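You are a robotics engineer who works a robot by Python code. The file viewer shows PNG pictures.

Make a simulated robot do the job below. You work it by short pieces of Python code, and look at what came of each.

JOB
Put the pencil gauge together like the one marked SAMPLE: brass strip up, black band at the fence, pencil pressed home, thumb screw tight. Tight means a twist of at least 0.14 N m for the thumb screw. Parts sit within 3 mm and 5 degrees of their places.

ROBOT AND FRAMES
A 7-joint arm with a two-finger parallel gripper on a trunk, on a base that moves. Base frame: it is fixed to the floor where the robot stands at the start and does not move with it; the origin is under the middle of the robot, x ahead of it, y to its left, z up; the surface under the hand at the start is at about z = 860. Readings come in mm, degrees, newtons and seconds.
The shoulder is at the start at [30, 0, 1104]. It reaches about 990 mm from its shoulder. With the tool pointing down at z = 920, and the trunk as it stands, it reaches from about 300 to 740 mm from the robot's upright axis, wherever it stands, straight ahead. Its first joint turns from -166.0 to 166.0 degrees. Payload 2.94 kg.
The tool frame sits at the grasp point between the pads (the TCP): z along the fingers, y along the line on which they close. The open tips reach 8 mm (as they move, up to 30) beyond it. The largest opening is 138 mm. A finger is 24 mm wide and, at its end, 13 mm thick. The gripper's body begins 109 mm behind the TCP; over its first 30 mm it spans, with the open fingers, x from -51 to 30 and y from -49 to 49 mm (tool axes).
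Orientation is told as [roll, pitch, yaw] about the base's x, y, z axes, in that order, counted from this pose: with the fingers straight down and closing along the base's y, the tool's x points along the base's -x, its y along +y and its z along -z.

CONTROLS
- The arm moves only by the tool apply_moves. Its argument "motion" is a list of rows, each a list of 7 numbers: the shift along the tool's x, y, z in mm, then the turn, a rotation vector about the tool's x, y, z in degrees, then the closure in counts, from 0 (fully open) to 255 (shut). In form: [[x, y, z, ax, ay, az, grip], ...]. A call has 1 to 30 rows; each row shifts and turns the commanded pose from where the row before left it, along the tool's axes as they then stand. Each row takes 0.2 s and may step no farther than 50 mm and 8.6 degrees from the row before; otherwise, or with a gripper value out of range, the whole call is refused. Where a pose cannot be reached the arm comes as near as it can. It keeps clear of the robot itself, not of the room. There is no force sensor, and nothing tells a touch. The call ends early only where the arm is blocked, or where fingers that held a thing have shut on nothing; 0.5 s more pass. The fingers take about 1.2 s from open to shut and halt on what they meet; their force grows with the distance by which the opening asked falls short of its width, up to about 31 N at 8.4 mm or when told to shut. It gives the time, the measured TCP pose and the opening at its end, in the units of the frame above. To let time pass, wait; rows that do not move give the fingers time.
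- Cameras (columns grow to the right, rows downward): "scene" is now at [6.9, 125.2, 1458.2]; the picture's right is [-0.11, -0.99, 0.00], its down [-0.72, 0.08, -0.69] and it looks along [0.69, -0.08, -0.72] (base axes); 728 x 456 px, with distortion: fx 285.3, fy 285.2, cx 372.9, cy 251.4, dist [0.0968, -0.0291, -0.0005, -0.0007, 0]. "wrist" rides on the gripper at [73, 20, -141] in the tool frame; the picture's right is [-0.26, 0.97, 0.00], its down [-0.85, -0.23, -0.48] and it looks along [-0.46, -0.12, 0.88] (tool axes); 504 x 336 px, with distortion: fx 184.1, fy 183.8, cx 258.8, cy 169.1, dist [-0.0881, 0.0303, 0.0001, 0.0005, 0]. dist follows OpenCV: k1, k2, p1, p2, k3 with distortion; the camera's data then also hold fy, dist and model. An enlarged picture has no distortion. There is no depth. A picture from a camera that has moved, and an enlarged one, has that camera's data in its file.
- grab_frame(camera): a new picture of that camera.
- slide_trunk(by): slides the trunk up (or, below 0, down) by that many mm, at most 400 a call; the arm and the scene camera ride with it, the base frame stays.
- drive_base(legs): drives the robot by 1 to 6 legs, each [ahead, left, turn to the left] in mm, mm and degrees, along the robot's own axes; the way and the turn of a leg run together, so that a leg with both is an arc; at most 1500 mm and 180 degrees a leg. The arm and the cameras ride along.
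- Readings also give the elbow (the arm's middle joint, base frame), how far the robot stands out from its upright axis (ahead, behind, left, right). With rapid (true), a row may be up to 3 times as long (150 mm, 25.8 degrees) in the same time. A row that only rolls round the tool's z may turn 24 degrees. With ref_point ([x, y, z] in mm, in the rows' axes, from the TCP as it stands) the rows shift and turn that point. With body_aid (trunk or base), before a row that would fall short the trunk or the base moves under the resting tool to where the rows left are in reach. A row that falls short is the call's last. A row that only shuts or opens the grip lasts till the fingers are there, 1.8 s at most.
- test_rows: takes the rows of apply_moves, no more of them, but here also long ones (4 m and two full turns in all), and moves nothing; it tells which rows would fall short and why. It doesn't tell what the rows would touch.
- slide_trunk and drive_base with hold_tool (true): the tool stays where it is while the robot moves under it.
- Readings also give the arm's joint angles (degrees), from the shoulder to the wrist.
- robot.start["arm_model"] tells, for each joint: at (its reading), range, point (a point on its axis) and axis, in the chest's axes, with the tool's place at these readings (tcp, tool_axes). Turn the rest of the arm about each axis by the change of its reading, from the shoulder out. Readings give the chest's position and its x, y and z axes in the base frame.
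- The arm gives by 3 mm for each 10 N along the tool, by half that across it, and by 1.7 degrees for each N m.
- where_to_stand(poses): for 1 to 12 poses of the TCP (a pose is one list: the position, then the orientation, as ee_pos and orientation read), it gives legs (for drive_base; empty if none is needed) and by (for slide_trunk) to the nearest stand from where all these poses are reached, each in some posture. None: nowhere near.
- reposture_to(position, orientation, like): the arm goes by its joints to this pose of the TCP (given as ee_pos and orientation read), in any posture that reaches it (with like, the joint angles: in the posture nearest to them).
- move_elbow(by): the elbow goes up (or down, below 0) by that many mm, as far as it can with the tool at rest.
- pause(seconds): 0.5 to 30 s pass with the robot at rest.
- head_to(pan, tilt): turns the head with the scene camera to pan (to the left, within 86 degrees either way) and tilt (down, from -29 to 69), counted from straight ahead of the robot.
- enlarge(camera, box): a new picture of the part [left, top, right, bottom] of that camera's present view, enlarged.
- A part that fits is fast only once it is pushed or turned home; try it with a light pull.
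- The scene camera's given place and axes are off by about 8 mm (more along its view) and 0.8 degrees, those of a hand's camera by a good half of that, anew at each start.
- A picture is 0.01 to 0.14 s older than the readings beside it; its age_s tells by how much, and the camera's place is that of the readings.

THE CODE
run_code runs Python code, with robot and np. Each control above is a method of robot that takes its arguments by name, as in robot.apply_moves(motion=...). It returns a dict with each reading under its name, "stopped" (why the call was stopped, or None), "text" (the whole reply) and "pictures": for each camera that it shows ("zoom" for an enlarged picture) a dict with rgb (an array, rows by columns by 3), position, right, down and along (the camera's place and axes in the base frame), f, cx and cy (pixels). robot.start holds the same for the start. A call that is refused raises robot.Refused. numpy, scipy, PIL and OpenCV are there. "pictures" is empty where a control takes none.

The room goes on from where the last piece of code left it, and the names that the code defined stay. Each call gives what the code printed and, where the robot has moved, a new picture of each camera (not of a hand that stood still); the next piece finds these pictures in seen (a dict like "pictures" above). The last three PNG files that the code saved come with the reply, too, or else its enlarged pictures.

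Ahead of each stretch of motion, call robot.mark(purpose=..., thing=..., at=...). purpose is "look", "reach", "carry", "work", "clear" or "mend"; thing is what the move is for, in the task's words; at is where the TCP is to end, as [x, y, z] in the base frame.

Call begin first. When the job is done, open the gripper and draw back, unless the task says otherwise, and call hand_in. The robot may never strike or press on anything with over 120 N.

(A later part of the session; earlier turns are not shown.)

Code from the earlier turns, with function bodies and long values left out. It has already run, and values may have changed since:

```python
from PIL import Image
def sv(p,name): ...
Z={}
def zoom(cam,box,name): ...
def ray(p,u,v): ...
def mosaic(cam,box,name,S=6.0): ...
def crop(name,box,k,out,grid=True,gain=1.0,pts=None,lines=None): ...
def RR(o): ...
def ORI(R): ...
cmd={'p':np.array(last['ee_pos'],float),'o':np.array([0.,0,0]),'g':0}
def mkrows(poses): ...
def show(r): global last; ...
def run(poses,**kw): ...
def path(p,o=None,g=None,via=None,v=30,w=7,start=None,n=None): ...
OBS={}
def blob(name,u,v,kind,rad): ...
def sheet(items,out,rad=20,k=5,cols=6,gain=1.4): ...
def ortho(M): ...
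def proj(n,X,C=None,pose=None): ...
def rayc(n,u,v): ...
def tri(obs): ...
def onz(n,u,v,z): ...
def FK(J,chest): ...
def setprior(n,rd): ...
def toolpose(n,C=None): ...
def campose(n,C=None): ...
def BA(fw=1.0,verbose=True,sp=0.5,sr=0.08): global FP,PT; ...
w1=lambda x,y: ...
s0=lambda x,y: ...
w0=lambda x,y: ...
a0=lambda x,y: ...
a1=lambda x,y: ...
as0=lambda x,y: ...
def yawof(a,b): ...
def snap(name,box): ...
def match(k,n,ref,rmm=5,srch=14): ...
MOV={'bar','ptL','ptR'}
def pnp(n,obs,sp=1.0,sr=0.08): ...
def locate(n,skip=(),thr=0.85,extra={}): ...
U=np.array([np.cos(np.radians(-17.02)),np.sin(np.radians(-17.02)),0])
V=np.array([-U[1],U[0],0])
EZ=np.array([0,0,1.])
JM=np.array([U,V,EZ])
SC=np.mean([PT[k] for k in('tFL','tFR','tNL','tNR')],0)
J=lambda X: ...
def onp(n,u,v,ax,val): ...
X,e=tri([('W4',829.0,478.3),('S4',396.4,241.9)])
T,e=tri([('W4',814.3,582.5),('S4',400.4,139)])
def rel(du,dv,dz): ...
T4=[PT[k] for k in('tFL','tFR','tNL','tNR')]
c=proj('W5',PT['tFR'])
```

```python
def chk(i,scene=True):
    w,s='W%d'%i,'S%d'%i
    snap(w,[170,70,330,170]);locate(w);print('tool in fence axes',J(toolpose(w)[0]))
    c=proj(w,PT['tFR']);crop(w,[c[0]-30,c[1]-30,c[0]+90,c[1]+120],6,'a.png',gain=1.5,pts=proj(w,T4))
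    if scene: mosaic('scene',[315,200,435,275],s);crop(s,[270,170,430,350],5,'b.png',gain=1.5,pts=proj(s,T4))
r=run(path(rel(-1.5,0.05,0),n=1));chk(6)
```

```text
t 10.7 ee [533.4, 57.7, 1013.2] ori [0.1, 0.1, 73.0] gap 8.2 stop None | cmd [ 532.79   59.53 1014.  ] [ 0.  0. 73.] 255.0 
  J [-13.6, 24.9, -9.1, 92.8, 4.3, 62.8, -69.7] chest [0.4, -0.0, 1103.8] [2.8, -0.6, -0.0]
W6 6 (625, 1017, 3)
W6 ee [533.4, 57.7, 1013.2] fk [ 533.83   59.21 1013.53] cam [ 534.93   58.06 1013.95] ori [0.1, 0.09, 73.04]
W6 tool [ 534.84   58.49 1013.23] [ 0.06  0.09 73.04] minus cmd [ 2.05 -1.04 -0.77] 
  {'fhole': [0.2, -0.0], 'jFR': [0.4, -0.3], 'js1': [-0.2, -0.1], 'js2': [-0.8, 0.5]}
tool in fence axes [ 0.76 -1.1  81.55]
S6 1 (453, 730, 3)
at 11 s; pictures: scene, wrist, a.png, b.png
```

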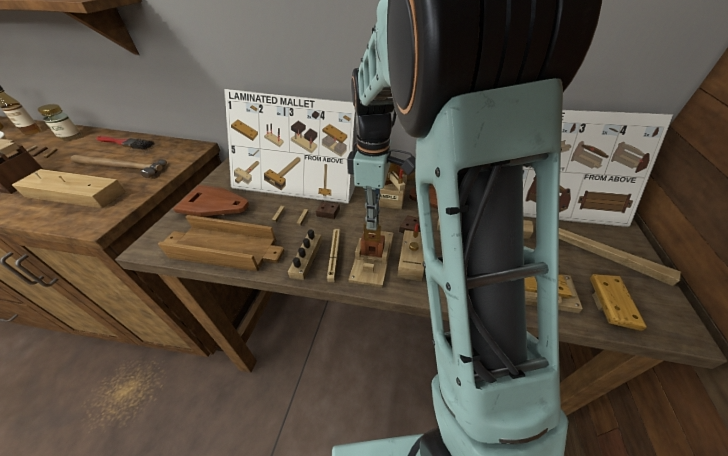

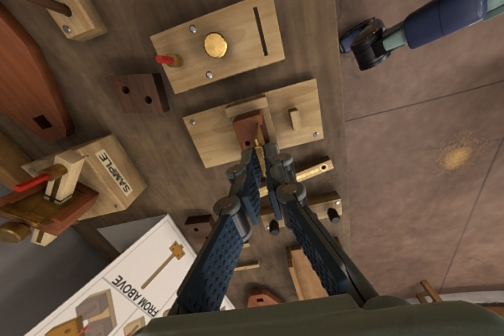

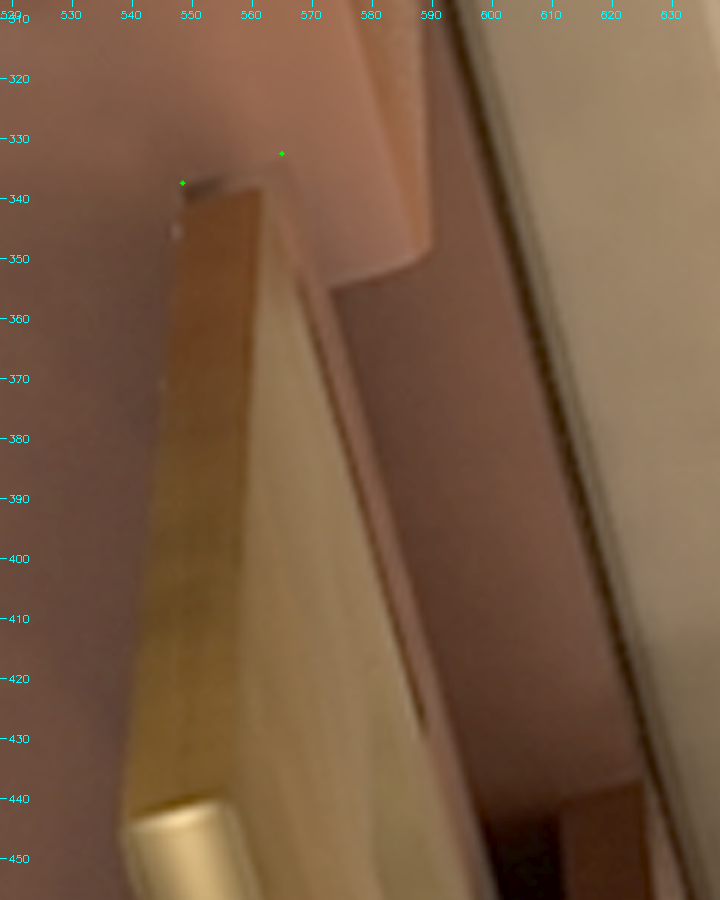

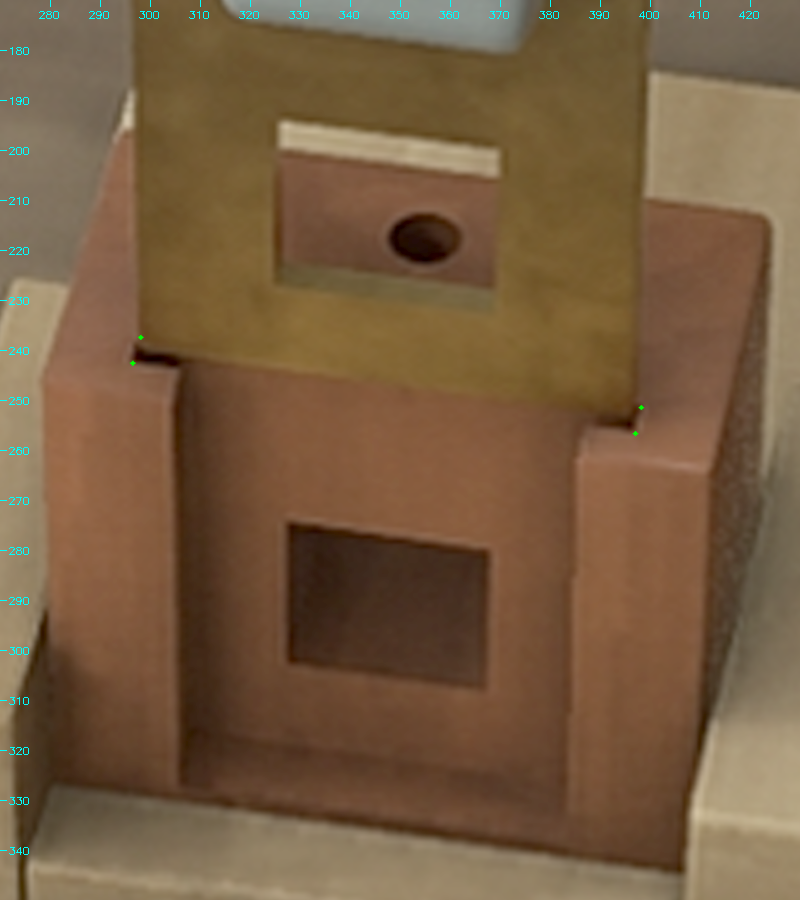

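```python
o=cmd['o']
r=run([(rel(-.6,0,0),o,255),(rel(-.65,0,-.7),o,255),(rel(-.7,0,-2),o,255),(rel(-.7,0,-4),o,255)]);chk(7)
```

```text
t 11.8 ee [532.5, 60.8, 1010.2] ori [0.0, 0.1, 73.0] gap 8.2 stop None | cmd [ 532.12   59.73 1010.  ] [ 0.  0. 73.] 255 
  J [-13.7, 24.8, -9.1, 93.4, 4.2, 62.2, -69.5] chest [0.4, -0.0, 1103.8] [2.8, -0.6, -0.0]
W7 6 (625, 1017, 3)
W7 ee [532.5, 60.8, 1010.2] fk [ 532.56   59.25 1011.  ] cam [ 532.7    58.69 1010.7 ] ori [0.01, 0.08, 73.0]
W7 tool [ 532.55   59.6  1009.56] [ 0.01  0.08 73.03] minus cmd [ 0.43 -0.13 -0.44] 
  {'jFR': [0.7, -0.3], 'js1': [-0.0, -0.2], 'js2': [-0.6, 0.5]}
tool in fence axes [-1.75 -0.7  77.88]
S7 1 (453, 730, 3)
at 12 s; pictures: scene, wrist, a.png, b.png
```

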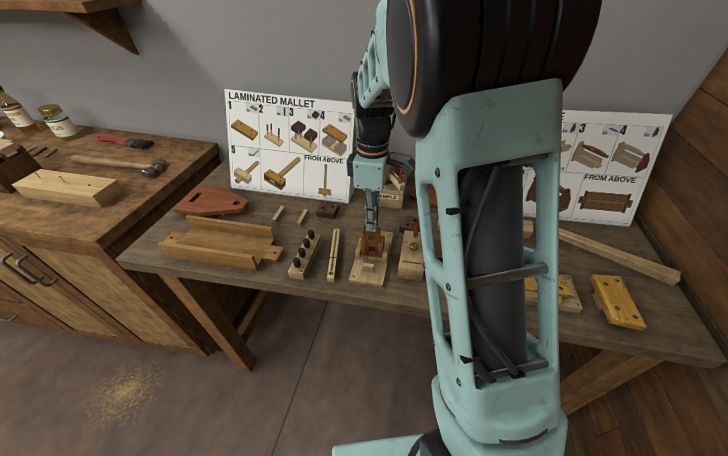

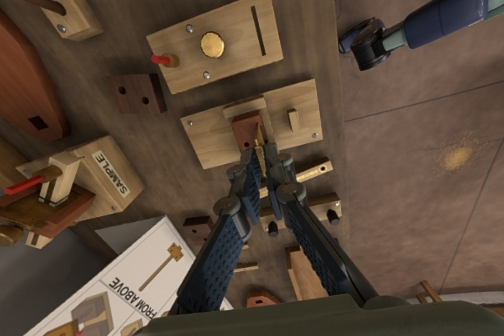

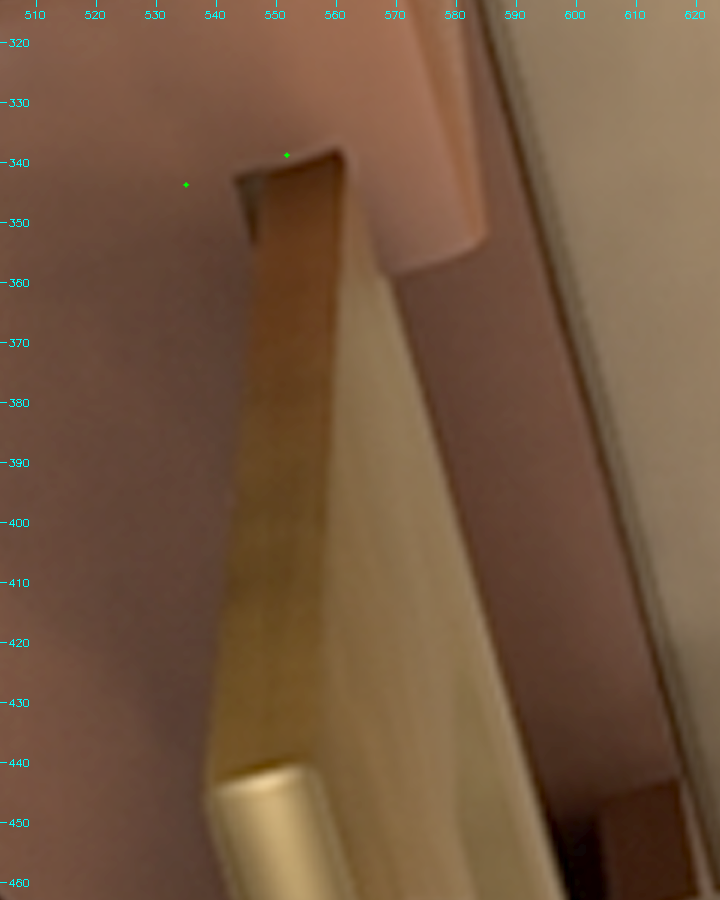

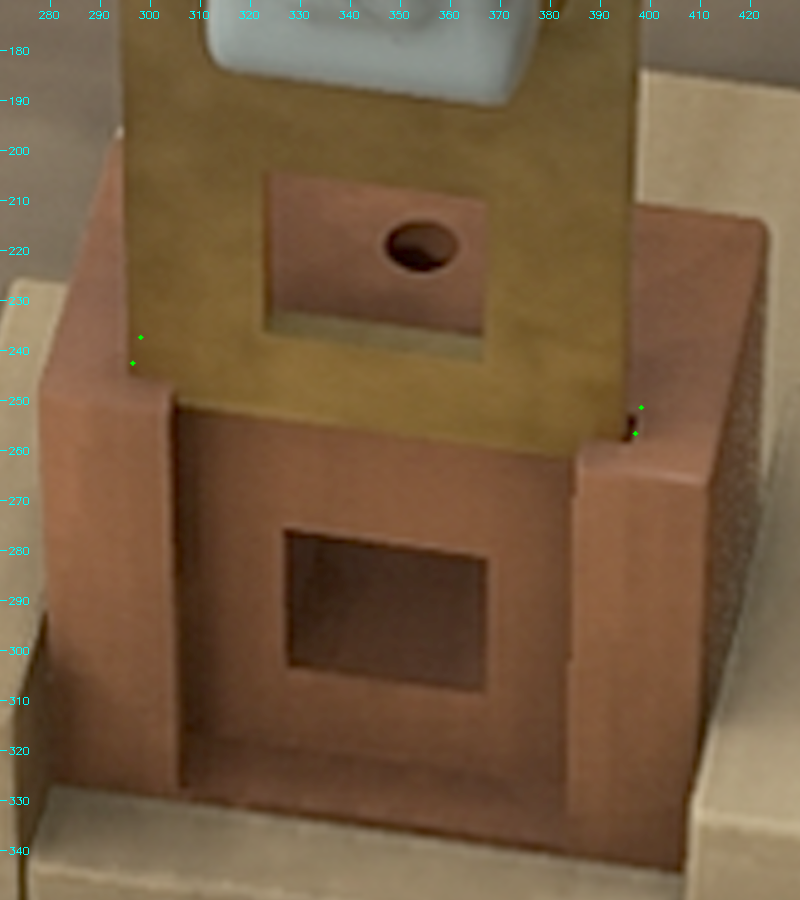

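```python
ps=[(rel(1.1,-.2,-2),o,255)]
ps+=path(rel(1.1,-.4,-42),start=ps[-1],v=7)
r=run(ps);chk(8)
```

```text
t 14.0 ee [533.0, 59.8, 968.1] ori [0.0, 0.1, 73.0] gap 8.2 stop None | cmd [533.05  59.03 968.  ] [ 0.  0. 73.] 255.0 
  J [-13.3, 27.8, -8.5, 96.3, 4.6, 56.2, -69.8] chest [0.5, -0.0, 1103.8] [2.8, -0.6, -0.0]
W8 6 (625, 1017, 3)
W8 ee [533.0, 59.8, 968.1] fk [533.78  59.7  968.34] cam [533.44  59.3  967.6 ] ori [-0.06, 0.09, 73.0]
W8 tool [533.64  59.77 966.93] [-0.06  0.1  73.02] minus cmd [ 0.59  0.75 -1.07] 
  {'js1': [-0.1, -0.1], 'js2': [0.1, 0.1]}
tool in fence axes [-0.76 -0.22 35.24]
S8 1 (453, 730, 3)
at 14 s; pictures: scene, wrist, a.png, b.png
```

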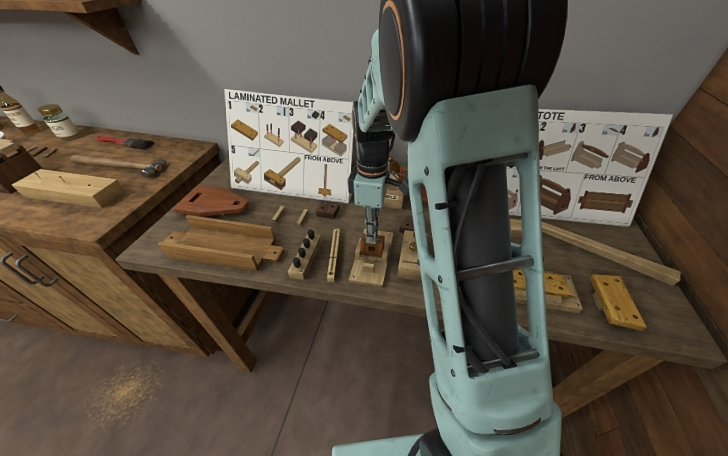

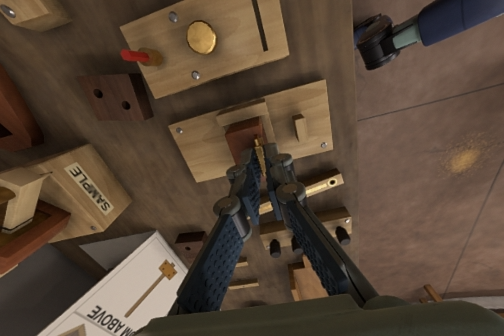

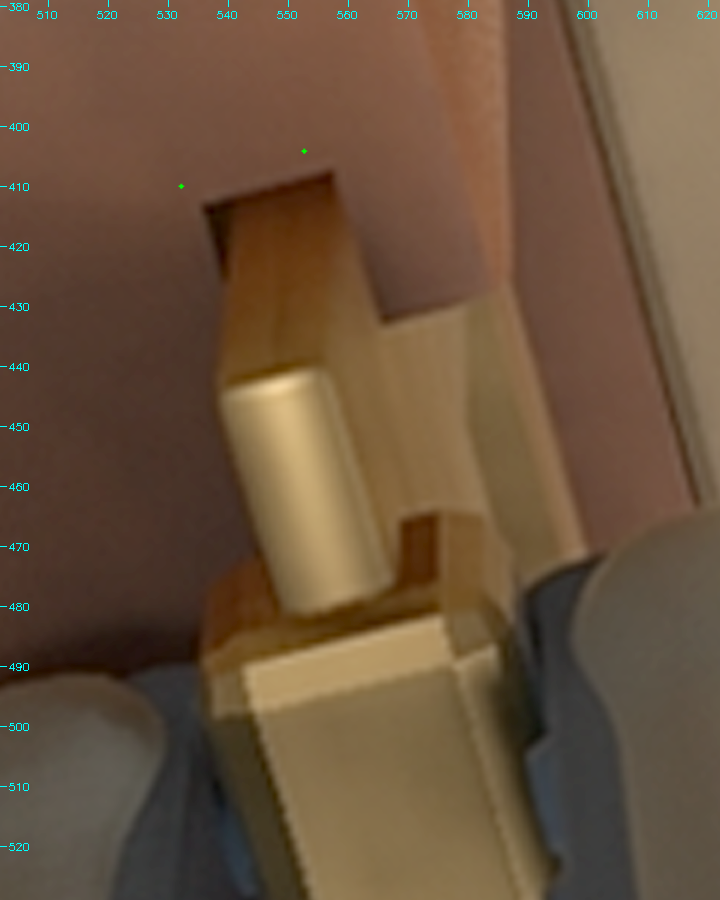

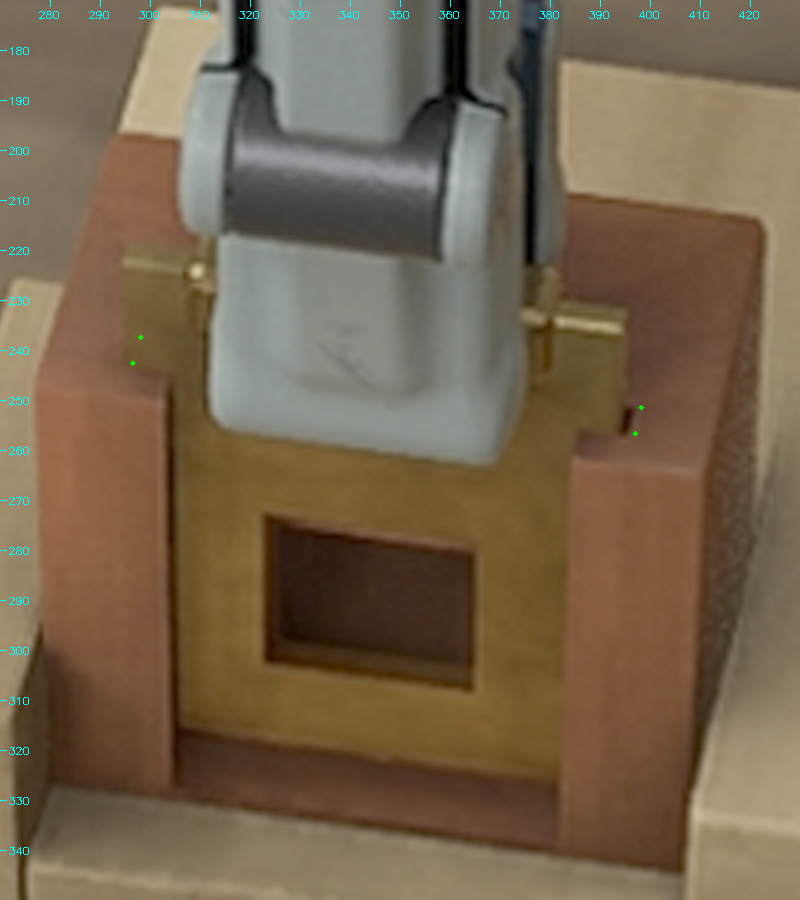

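```python
robot.mark(purpose='work',thing='brass face plate',at=[534,59,962.5])
r=run(path(rel(.4,-.6,-4.9),v=3));chk(9)
crop('W0',[1370,110,1490,350],4,'c1.png',gain=1.3);crop('W0',[1370,340,1490,580],4,'c2.png',gain=1.3)
a=crop('S0',[235,485,345,725],4,'c3.png',gain=1.3);b=crop('S0',[235,590,345,830],4,'c4.png',gain=1.3)
import os
def hcat(fs,out):
    ims=[np.array(Image.open(f)) for f in fs];h=max(i.shape[0] for i in ims)
    Image.fromarray(np.hstack([np.pad(i,((0,h-i.shape[0]),(0,0),(0,0))) for i in ims])).save(out)
    for f in fs:
        if f!=out: os.remove(f)
hcat(['a.png','b.png'],'a.png');hcat(['c1.png','c2.png'],'b.png');hcat(['c3.png','c4.png'],'c.png')
```

```text
t 14.7 ee [533.3, 58.9, 962.8] ori [0.0, 0.1, 73.0] gap 8.2 stop None | cmd [533.26  58.34 963.1 ] [ 0.  0. 73.] 255.0 
  J [-13.1, 28.2, -8.4, 96.5, 4.7, 55.7, -70.0] chest [0.2, -0.0, 1103.9] [2.8, -0.6, -0.0]
W9 6 (625, 1017, 3)
W9 ee [533.3, 58.9, 962.8] fk [533.47  58.91 963.8 ] cam [533.2   59.98 963.2 ] ori [-0.0, 0.08, 73.02]
W9 tool [533.49  59.1  962.86] [-0.01  0.09 73.05] minus cmd [ 0.23  0.76 -0.24] 
  {'js1': [-0.0, -0.1], 'js2': [0.0, 0.1]}
tool in fence axes [-0.7  -0.9  31.17]
S9 1 (453, 730, 3)
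at 15 s; pictures: scene, wrist, a.png, b.png, c.png
```

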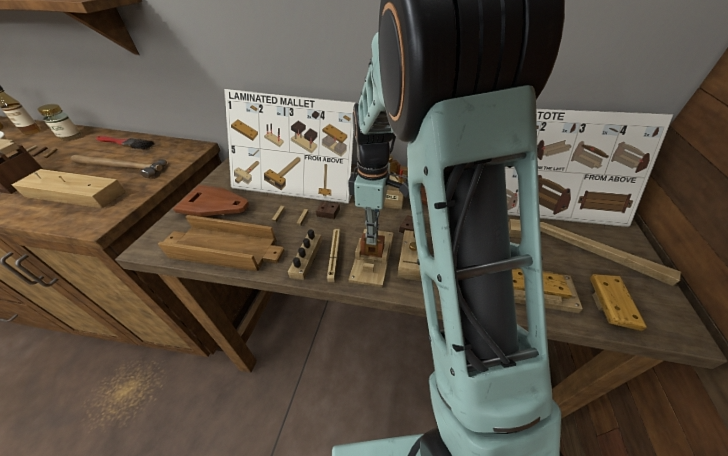

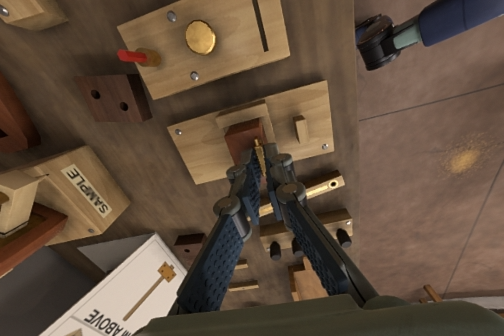

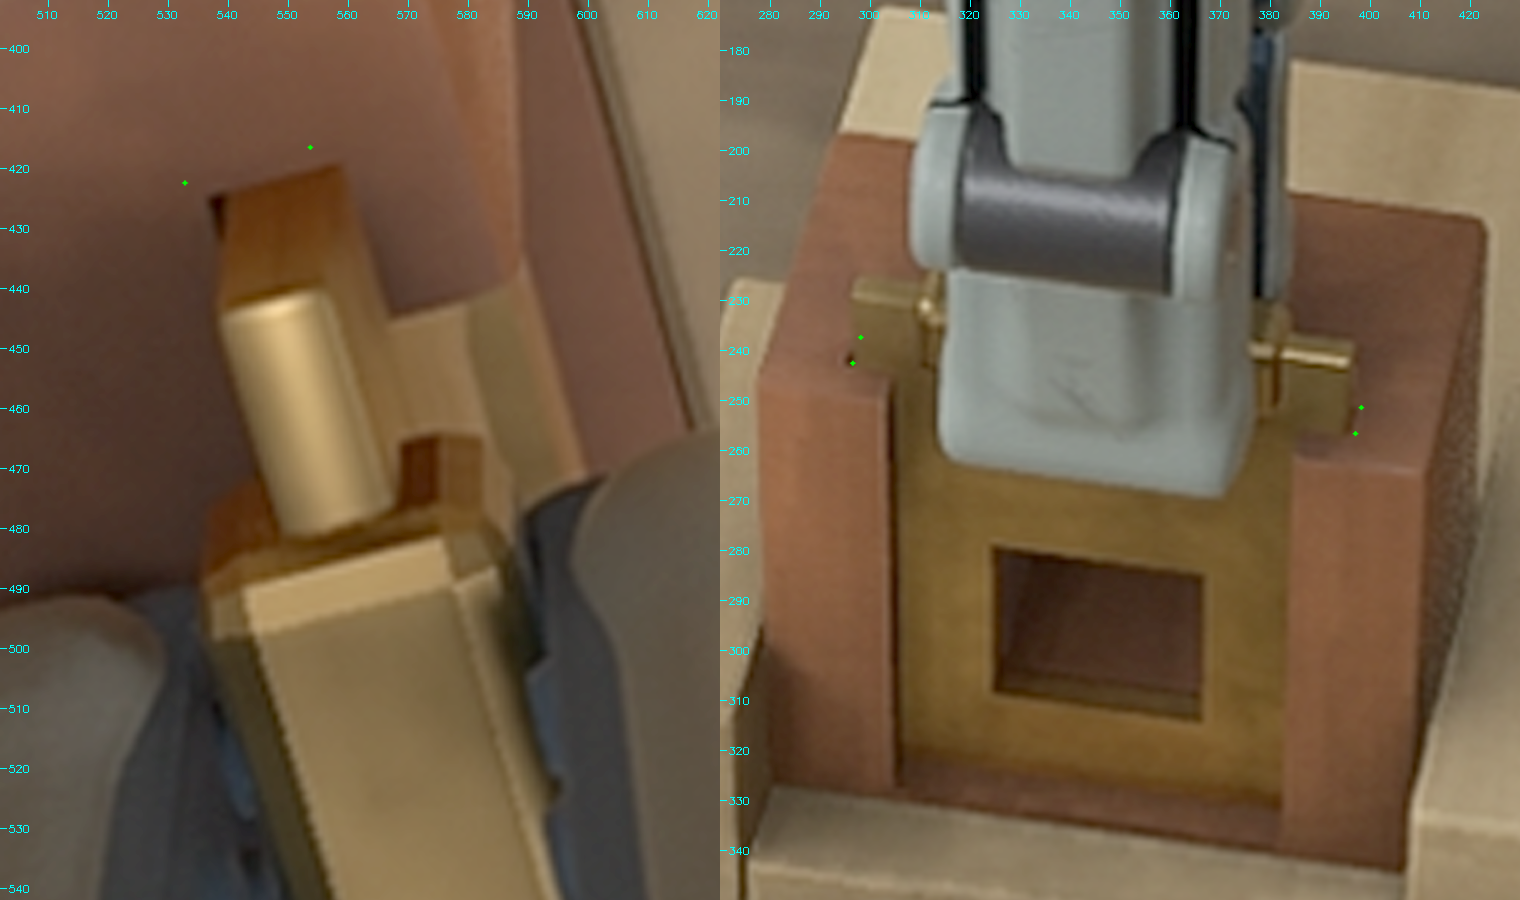

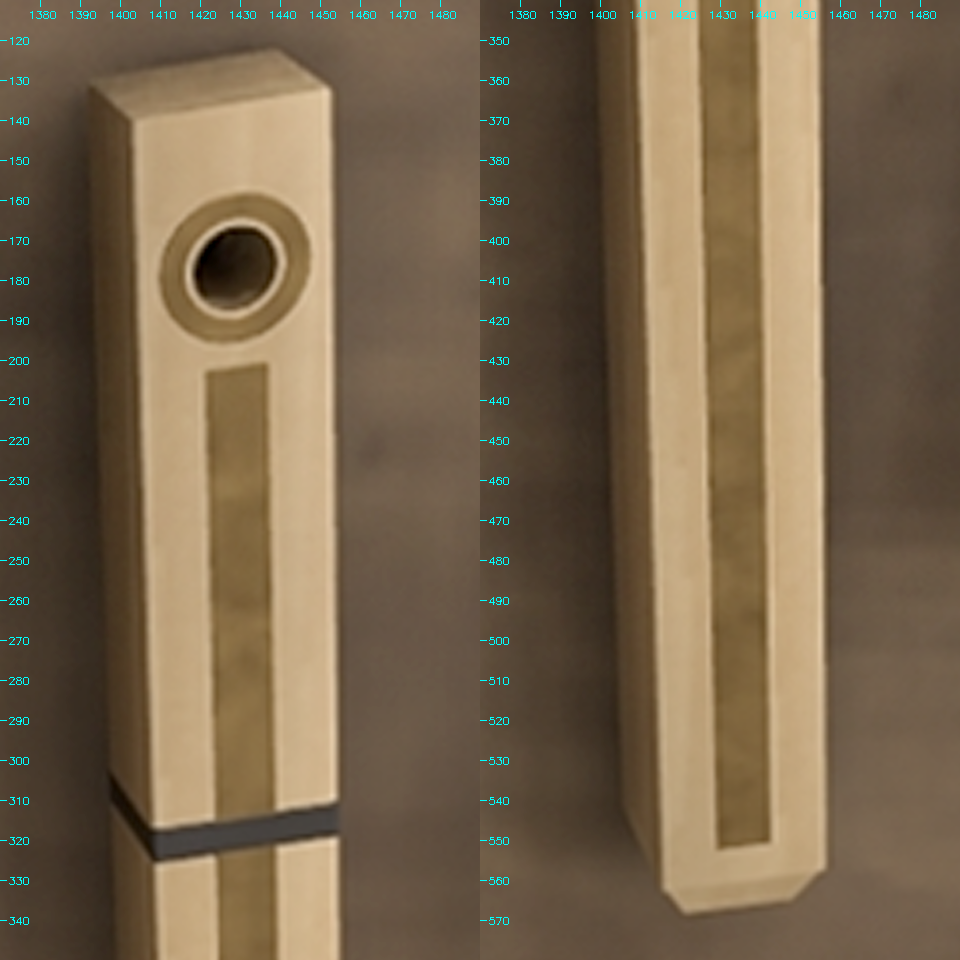

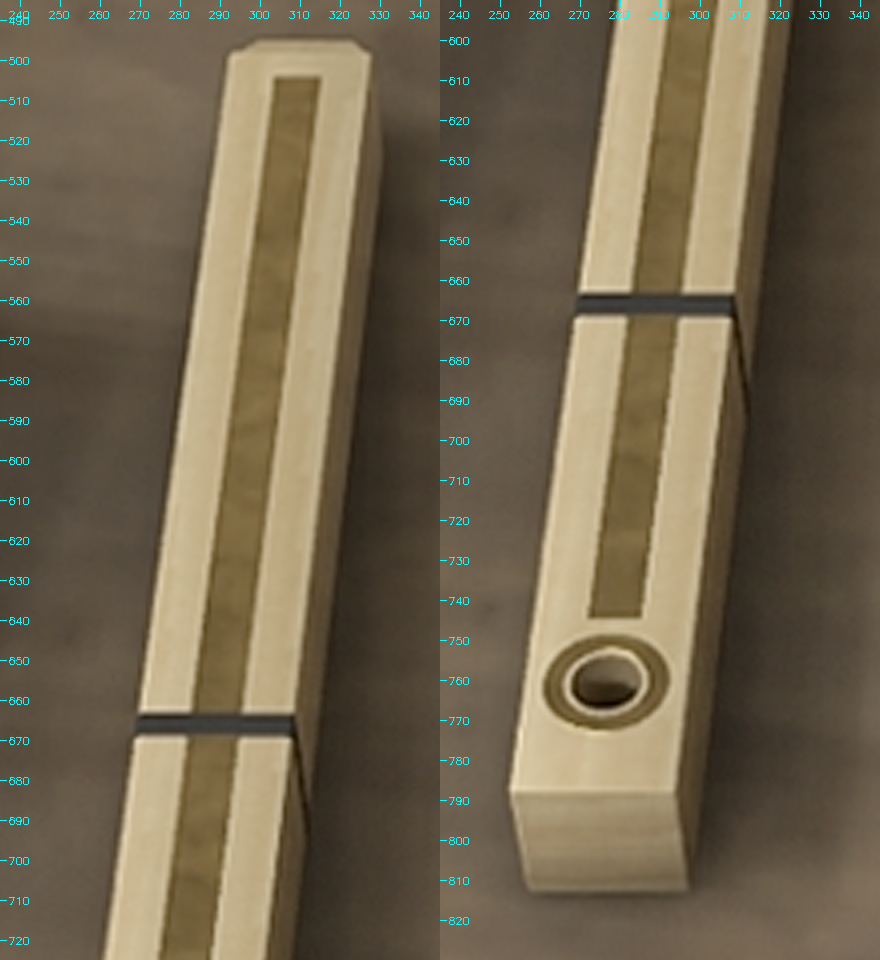

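```python
FEN={'fhole','tFL','tFR','tNL','tNR','qTL','qTR','qBL','qBR'};MOV|=FEN
for k in [k for k in OBS if k[1] in('W3','W5','W6','W7','W8','W9')]: OBS.pop(k)
snap('W9',[70,5,365,265]);locate('W9')
b1=lambda x,y:(1370+x/4,110+y/4);b2=lambda x,y:(1370+(x-480)/4,340+y/4);c1=lambda x,y:(235+x/4,485+y/4);c2=lambda x,y:(235+(x-440)/4,590+y/4)
OBS.update({('bh','W0'):b1(235,268),('bh','S0'):c2(606.5,681),('bh','W4'):blob('W4',1215,737,'d',26),
('bsNR','W0'):b1(205,371.5),('bsNL','W0'):b1(268,362.5),('bsNR','S0'):c2(641,618),('bsNL','S0'):c2(588,618),
('bsFR','W0'):b2(717,850),('bsFL','W0'):b2(771,843),('bsFR','S0'):c1(321,76.5),('bsFL','S0'):c1(274,76.5)})
MOV|={'bh','bsNR','bsNL','bsFR','bsFL'}
im=Z['W9']['rgb'];crop('W9',[0,0,im.shape[1],im.shape[0]],0.6,'a.png',gain=1.3)
for k in('bh','bsNR','bsNL','bsFR','bsFL'): print(k,*tri([(n,*uv) for (kk,n),uv in OBS.items() if kk==k]))
print('band',*tri([('W0',*b1(246,832)),('S0',*c1(215,725))]))
print('endTR',*tri([('W0',*b1(133,120)),('S0',*c2(676,793))]),'endTL',*tri([('W0',*b1(333,91)),('S0',*c2(509,792))]),'endBR',*tri([('W0',*b1(87,78)),('S0',*c2(690,892))]))
print('tipR',*tri([('W0',*b2(685,915)),('S0',*c1(350,41))]),'tipL',*tri([('W0',*b2(793,900)),('S0',*c1(254,41))]))
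for nm,ob in {'restNL':[('W0',*a0(691,147)),('S0',*as0(224,906))],'restNR':[('W0',*a0(386,137)),('S0',*as0(476,942))],'restFL':[('W0',*a0(684,265)),('S0',*as0(247,831))],'restFR':[('W0',*a0(384,257)),('S0',*as0(495,866))]}.items(): print(nm,J(tri(ob)[0]))
```

```text
W9 24 (1670, 1915, 3)
W9 ee [533.3, 58.9, 962.8] fk [533.47  58.91 963.8 ] cam [533.2   59.98 963.2 ] ori [-0.0, 0.08, 73.02]
W9 tool [533.36  59.03 963.11] [ 0.01  0.12 73.14] minus cmd [0.1  0.69 0.01] 
  {'d1': [-0.6, 0.3], 'd2': [-0.8, 0.1], 'e2': [0.3, 0.3], 'hFL': [0.2, 1.0], 'hFR': [1.2, -0.5], 'hs1': [-0.4, 0.3], 'hs2': [0.0, -0.2], 'jFR': [1.1, -0.8], 'js1': [-1.2, 1.1], 'js2': [-0.0, 0.2], 'slotFL': [-0.2, -1.3], 'ss1': [0.4, -0.2]}
bh [483.65 172.43 875.67] [0.05 0.03 0.05]
bsNR [492.64 168.65 875.22] [0.02 0.02]
bsNL [493.44 174.48 874.96] [0.02 0.02]
bsFR [648.2  151.98 875.45] [0.01 0.01]
bsFL [649.01 157.86 875.24] [0.02 0.02]
band [539.16 166.6  875.28] [0.05 0.05]
endTR [467.94 165.27 875.03] [0.12 0.12] endTL [470.36 183.22 874.45] [0.11 0.11] endBR [467.59 165.22 857.92] [0.03 0.03]
tipR [658.69 148.24 871.61] [0.16 0.16] tipL [660.19 160.31 871.27] [0.29 0.29]
restNL [-54.15  13.86 -40.01]
restNR [-54.62 -14.2  -39.04]
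restFL [-42.65  13.98 -40.53]
restFR [-42.88 -13.94 -39.87]
at 15 s; pictures: a.png
```

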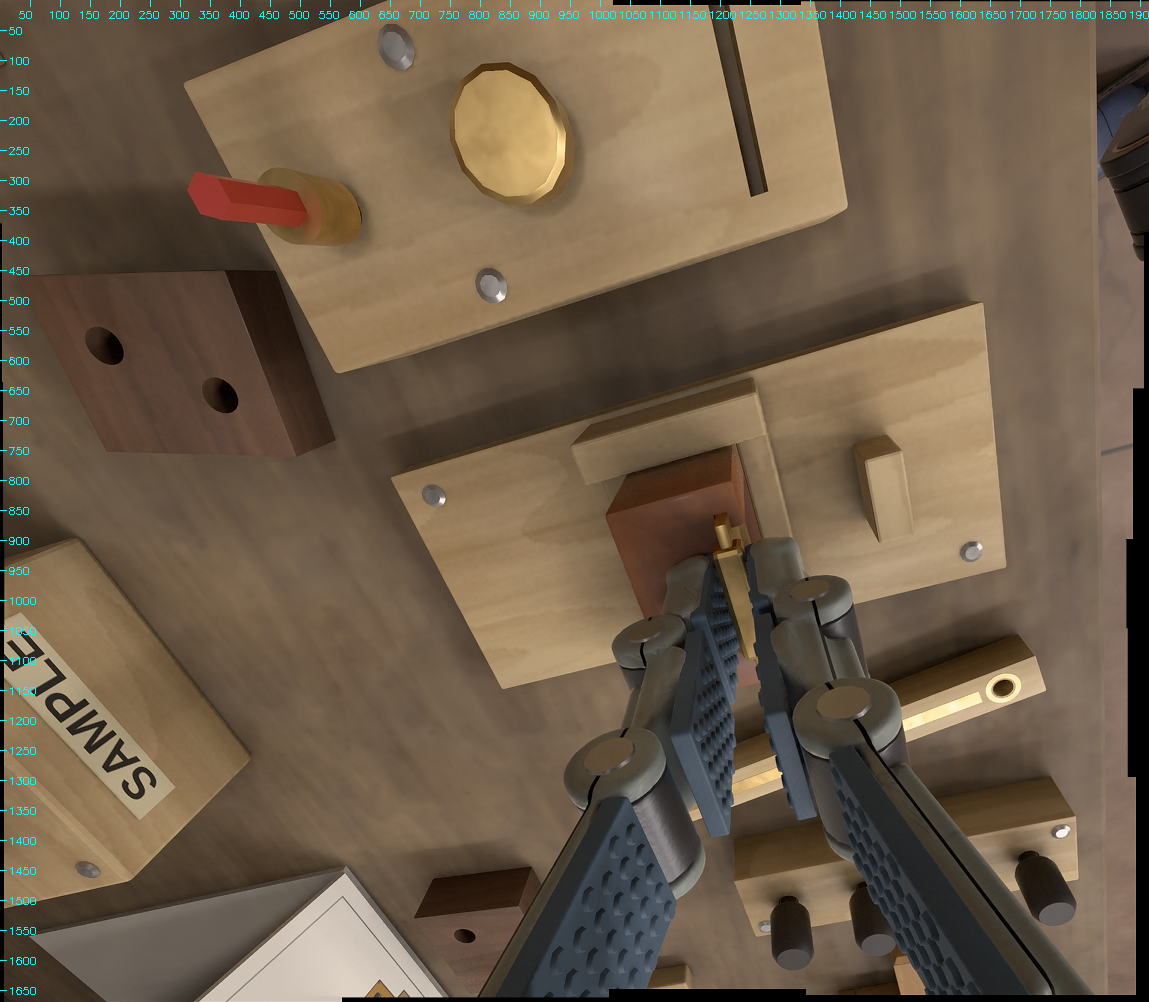

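```python
OBS['ks','S0']=blob('S0',98,750,'s',16);OBS['ks','W4']=blob('W4',1304,949,'s',22);OBS['ks','W9']=blob('W9',1770,1386,'s',22)
robot.mark(purpose='clear',thing='brass face plate',at=[533.3,58.5,985])
p0=cmd['p'].copy()
r=run([(p0,o,228),(p0+[0,0,3],o,222),(p0+[0,0,11],o,216),(p0+[0,0,22],o,210)])
robot.mark(purpose='reach',thing='beam with brass strip',at=[522.8,168.2,890])
ps=path([522.6,168.2,925],[0,0,-6.2],185,via=[[533,62,1025],[522.6,168.2,1015]],v=25,w=7.5)
ps+=path([522.6,168.2,890.9],start=ps[-1],v=11)
r=run(ps)
snap('W10',[70,70,400,300]);locate('W10')
mosaic('scene',[315,215,435,290],'S10')
im=Z['W10']['rgb'];crop('W10',[0,0,im.shape[1],im.shape[0]],0.55,'a.png',gain=1.3,pts=proj('W10',list(PT.values())))
crop('S10',[0,0,730,453],1.5,'b.png',gain=1.3,pts=proj('S10',list(PT.values())))
```

```text
t 16.1 ee [532.3, 57.8, 984.3] ori [0.0, 0.0, 73.0] gap 24.0 stop None | cmd [533.26  58.34 985.1 ] [ 0.  0. 73.] 210 
  J [-13.0, 26.5, -8.4, 95.3, 4.4, 58.6, -69.8] chest [0.1, -0.0, 1103.8] [2.8, -0.6, -0.0]
t 20.2 ee [521.7, 168.0, 889.9] ori [-0.1, 0.0, -6.2] gap 37.3 stop None | cmd [522.6 168.2 890.9] [ 0.   0.  -6.2] 185.0 
  J [-33.8, 37.8, -20.3, 96.4, 16.2, 48.8, 12.8] chest [0.3, -0.3, 1102.0] [2.8, -0.6, -0.0]
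W10 25 (1476, 2128, 3)
W10 ee [521.7, 168.0, 889.9] fk [523.06 167.67 888.65] cam [523.7  167.33 890.55] ori [-0.14, -0.0, -6.18]
W10 tool [522.93 169.11 889.38] [-0.13  0.01 -6.03] minus cmd [ 0.33  0.91 -1.52] 
  {'d1': [0.2, 0.1], 'js1': [-0.1, -0.0]}
S10 1 (453, 730, 3)
at 20 s; pictures: scene, wrist, a.png, b.png
```

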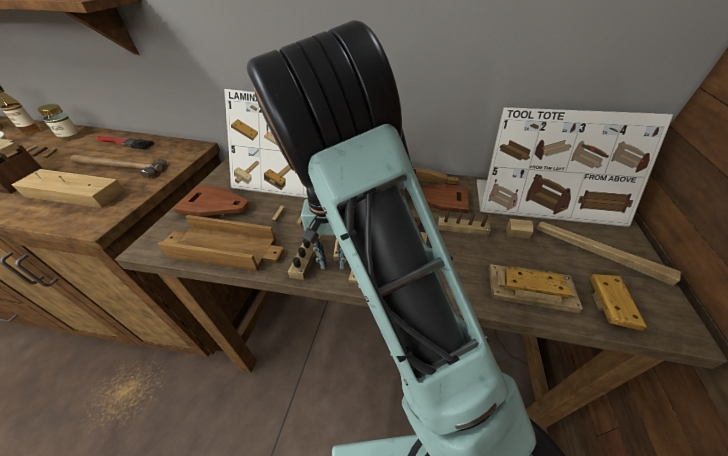

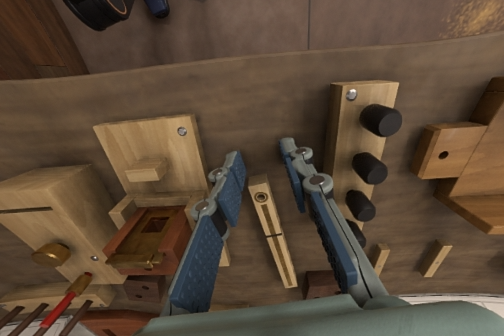

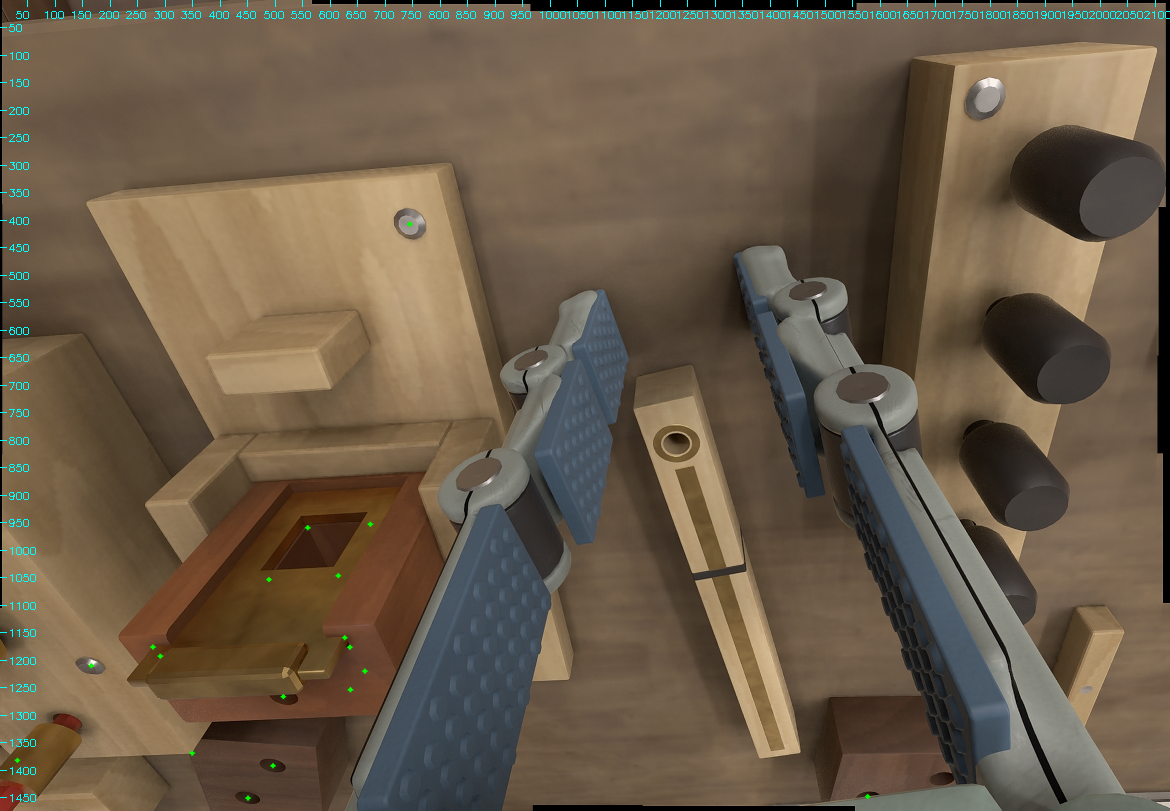

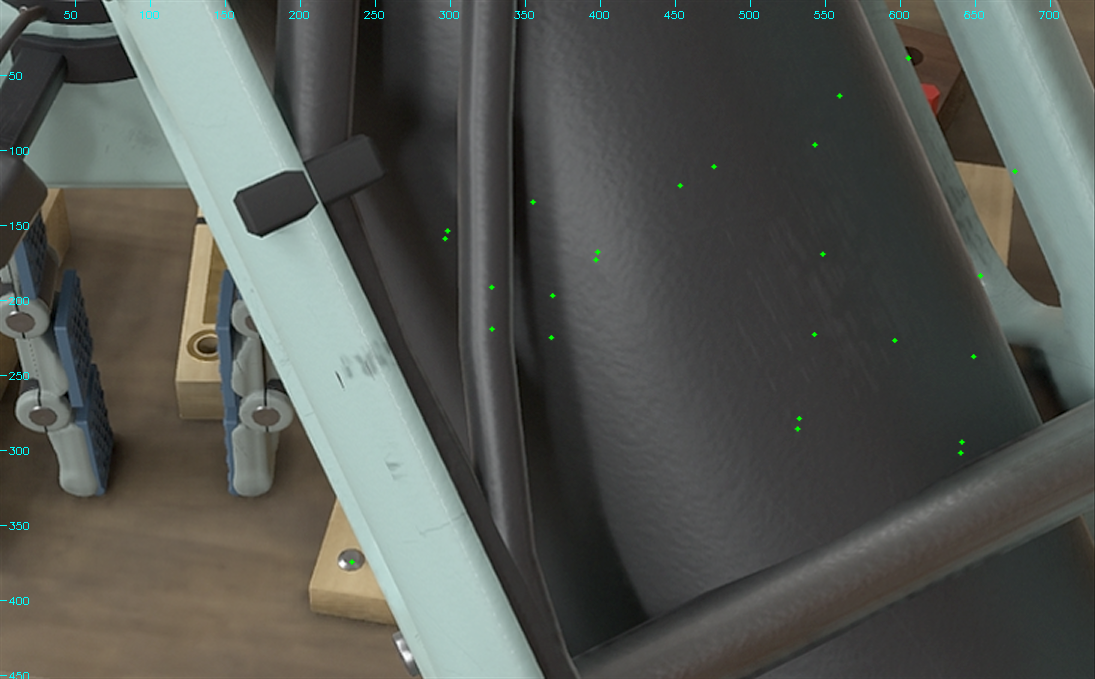

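```python
crop('W10',[1130,650,1400,1080],2.6,'c1.png',gain=1.2);crop('W10',[1240,1000,1490,1430],2.6,'c2.png',gain=1.2);hcat(['c1.png','c2.png'],'a.png')
print(onz('W10',1229,806,875.4),onz('S10',138,230,875.4),onz('W10',1413,1363,875.4))
g=robot.grab_frame(camera='wrist')['pictures']['wrist'];sv(g,'b.png')
```

```text
[556.26 155.02 875.4 ] [556.76 155.42 875.4 ] [721.39 136.19 875.4 ]
at 20 s; pictures: a.png, b.png
```

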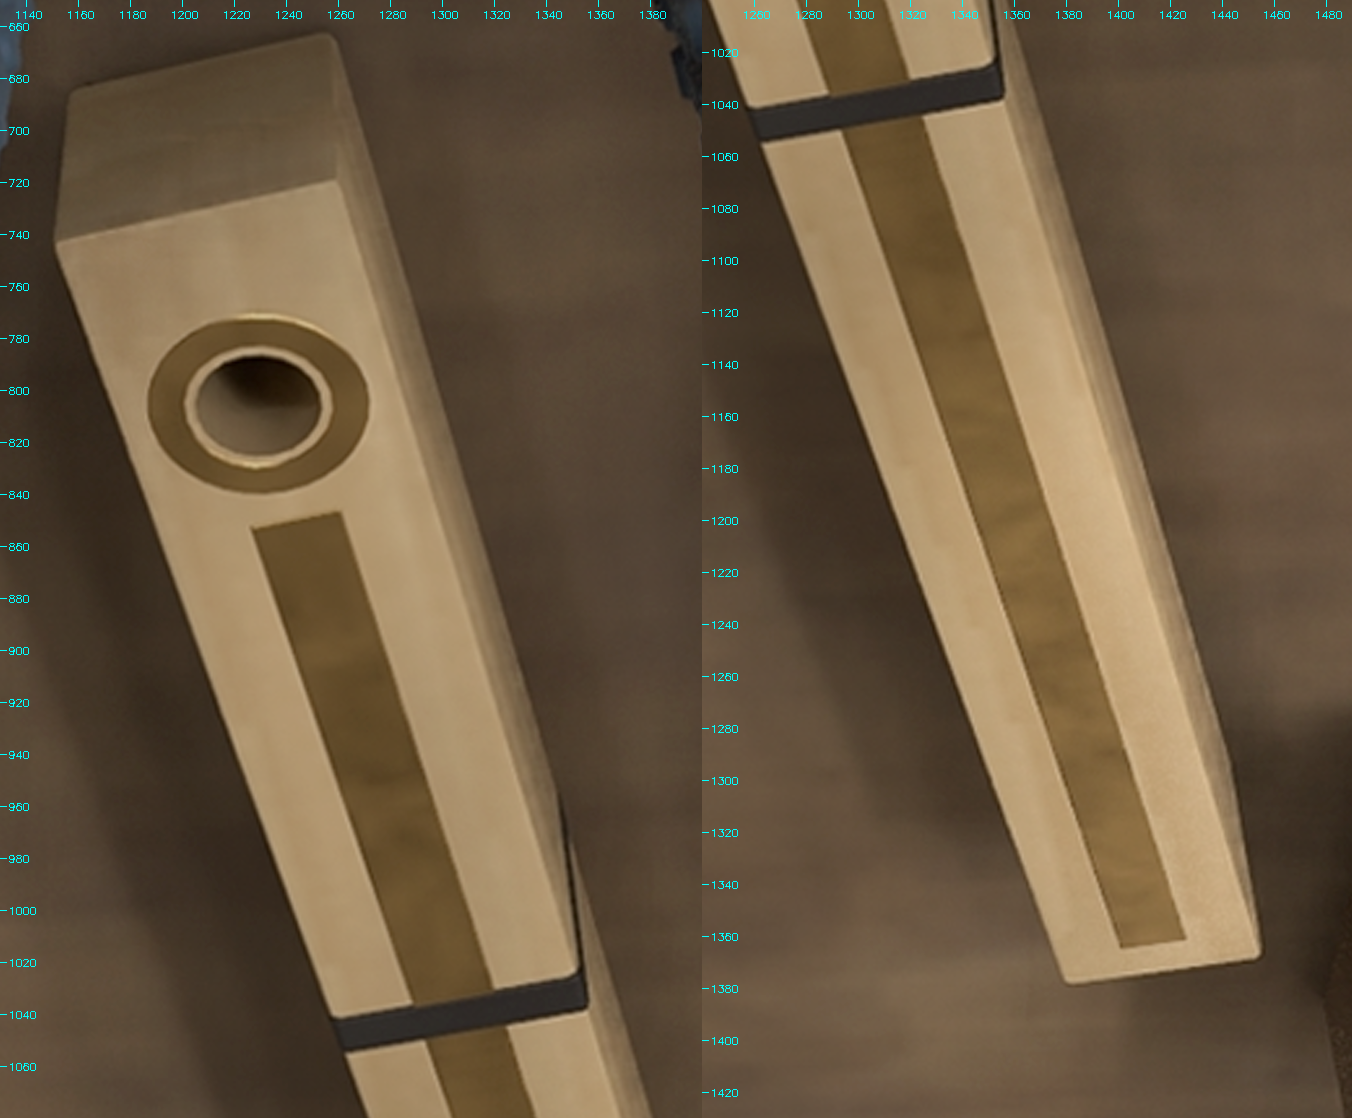

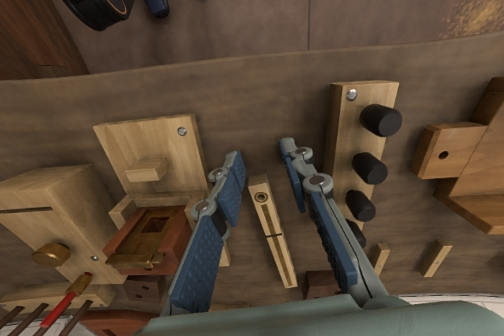

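```python
robot.mark(purpose='reach',thing='beam with brass strip',at=[595.4,150.6,890])
p0=cmd['p'].copy();p1=np.array([595.2,150.2,891.2])
r=run(path(p1,[0,0,-6.6],190,via=[p0+[0,-8,36],p1+[-6,0,36]],v=16))
snap('W11',[40,30,400,280]);locate('W11')
im=Z['W11']['rgb'];crop('W11',[0,0,im.shape[1],im.shape[0]],0.5,'a.png',gain=1.3,pts=proj('W11',list(PT.values())))
```

```text
t 22.4 ee [596.2, 151.2, 891.7] ori [-0.1, 0.1, -6.5] gap 37.3 stop None | cmd [595.2 150.2 891.2] [ 0.   0.  -6.6] 190.0 
  J [-27.3, 46.5, -19.5, 79.5, 16.6, 56.9, 10.9] chest [0.4, -0.3, 1102.0] [2.8, -0.6, -0.0]
W11 30 (1605, 2319, 3)
W11 ee [596.2, 151.2, 891.7] fk [596.61 151.33 890.37] cam [595.82 149.34 891.58] ori [-0.17, 0.06, -6.59]
W11 tool [596.66 151.7  890.14] [-0.24  0.06 -6.49] minus cmd [ 1.46  1.5  -1.06] 
  {'d1': [0.1, 0.3], 'd2': [0.1, 0.5], 'e2': [-0.1, -0.0], 'js2': [-0.1, -1.9]}
at 22 s; pictures: scene, wrist, a.png
```

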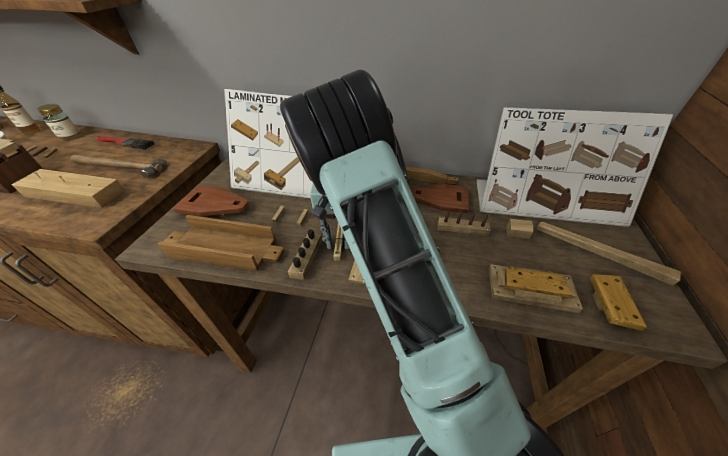

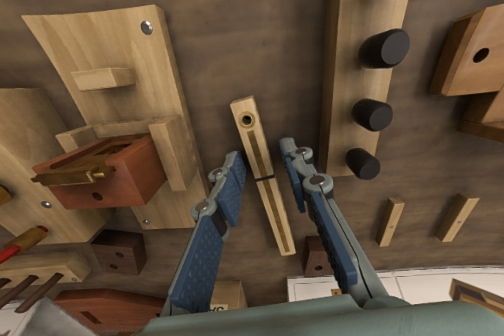

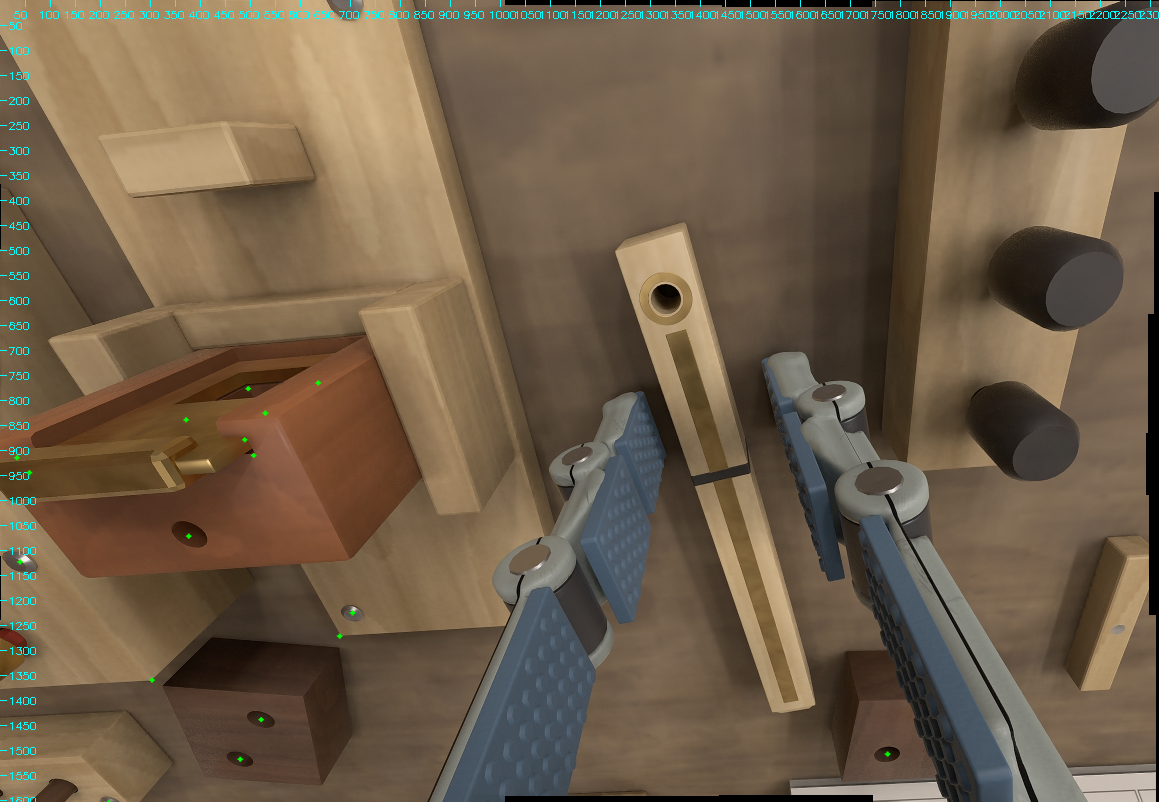

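```python
e1=lambda x,y:(1130+x/2.6,650+y/2.6);e2=lambda x,y:(1240+(x-702)/2.6,1000+y/2.6)
N={('B2h','W10'):e1(258.5,405),('B2NR','W10'):e1(251,528),('B2NL','W10'):e1(341.5,511),('B2FR','W10'):e2(1121,948),('B2FL','W10'):e2(1187,939)}
for (k,n),uv in list(N.items()): N[k,'W11']=tuple(proj('W11',onz('W10',*uv,875.4)))
for n in('W10','W11'):
    for k in('hs1','hFL','d1','d2'): N[k,n]=tuple(proj(n,PT[k]))
for k in('js2','jFR','e2'): N[k,'W11']=tuple(proj('W11',PT[k]))
N['js1','W10']=OBS['js1','W10'];N['ks','W10']=blob('W10',1791,180,'s',55)
for n in('S0','W4','W9'):N['ks',n]=OBS['ks',n]
N['fh2','W11']=(379,1068);N['fh2','W10']=(519,1269)
jNL=onz('W10',822,301,869.6);jNR=onz('W10',157,370,869.6)
for n in('W10','W9','W4','W0','S0'):
    N['jNL',n]=tuple(proj(n,jNL));N['jNR',n]=tuple(proj(n,jNR))
sheet([(k,n,*uv) for (k,n),uv in N.items()],'a.png',rad=45,k=2,cols=7)
crop('W10',[200,840,820,1330],2,'b.png',gain=1.6)
```

```text
at 22 s; pictures: a.png, b.png
```

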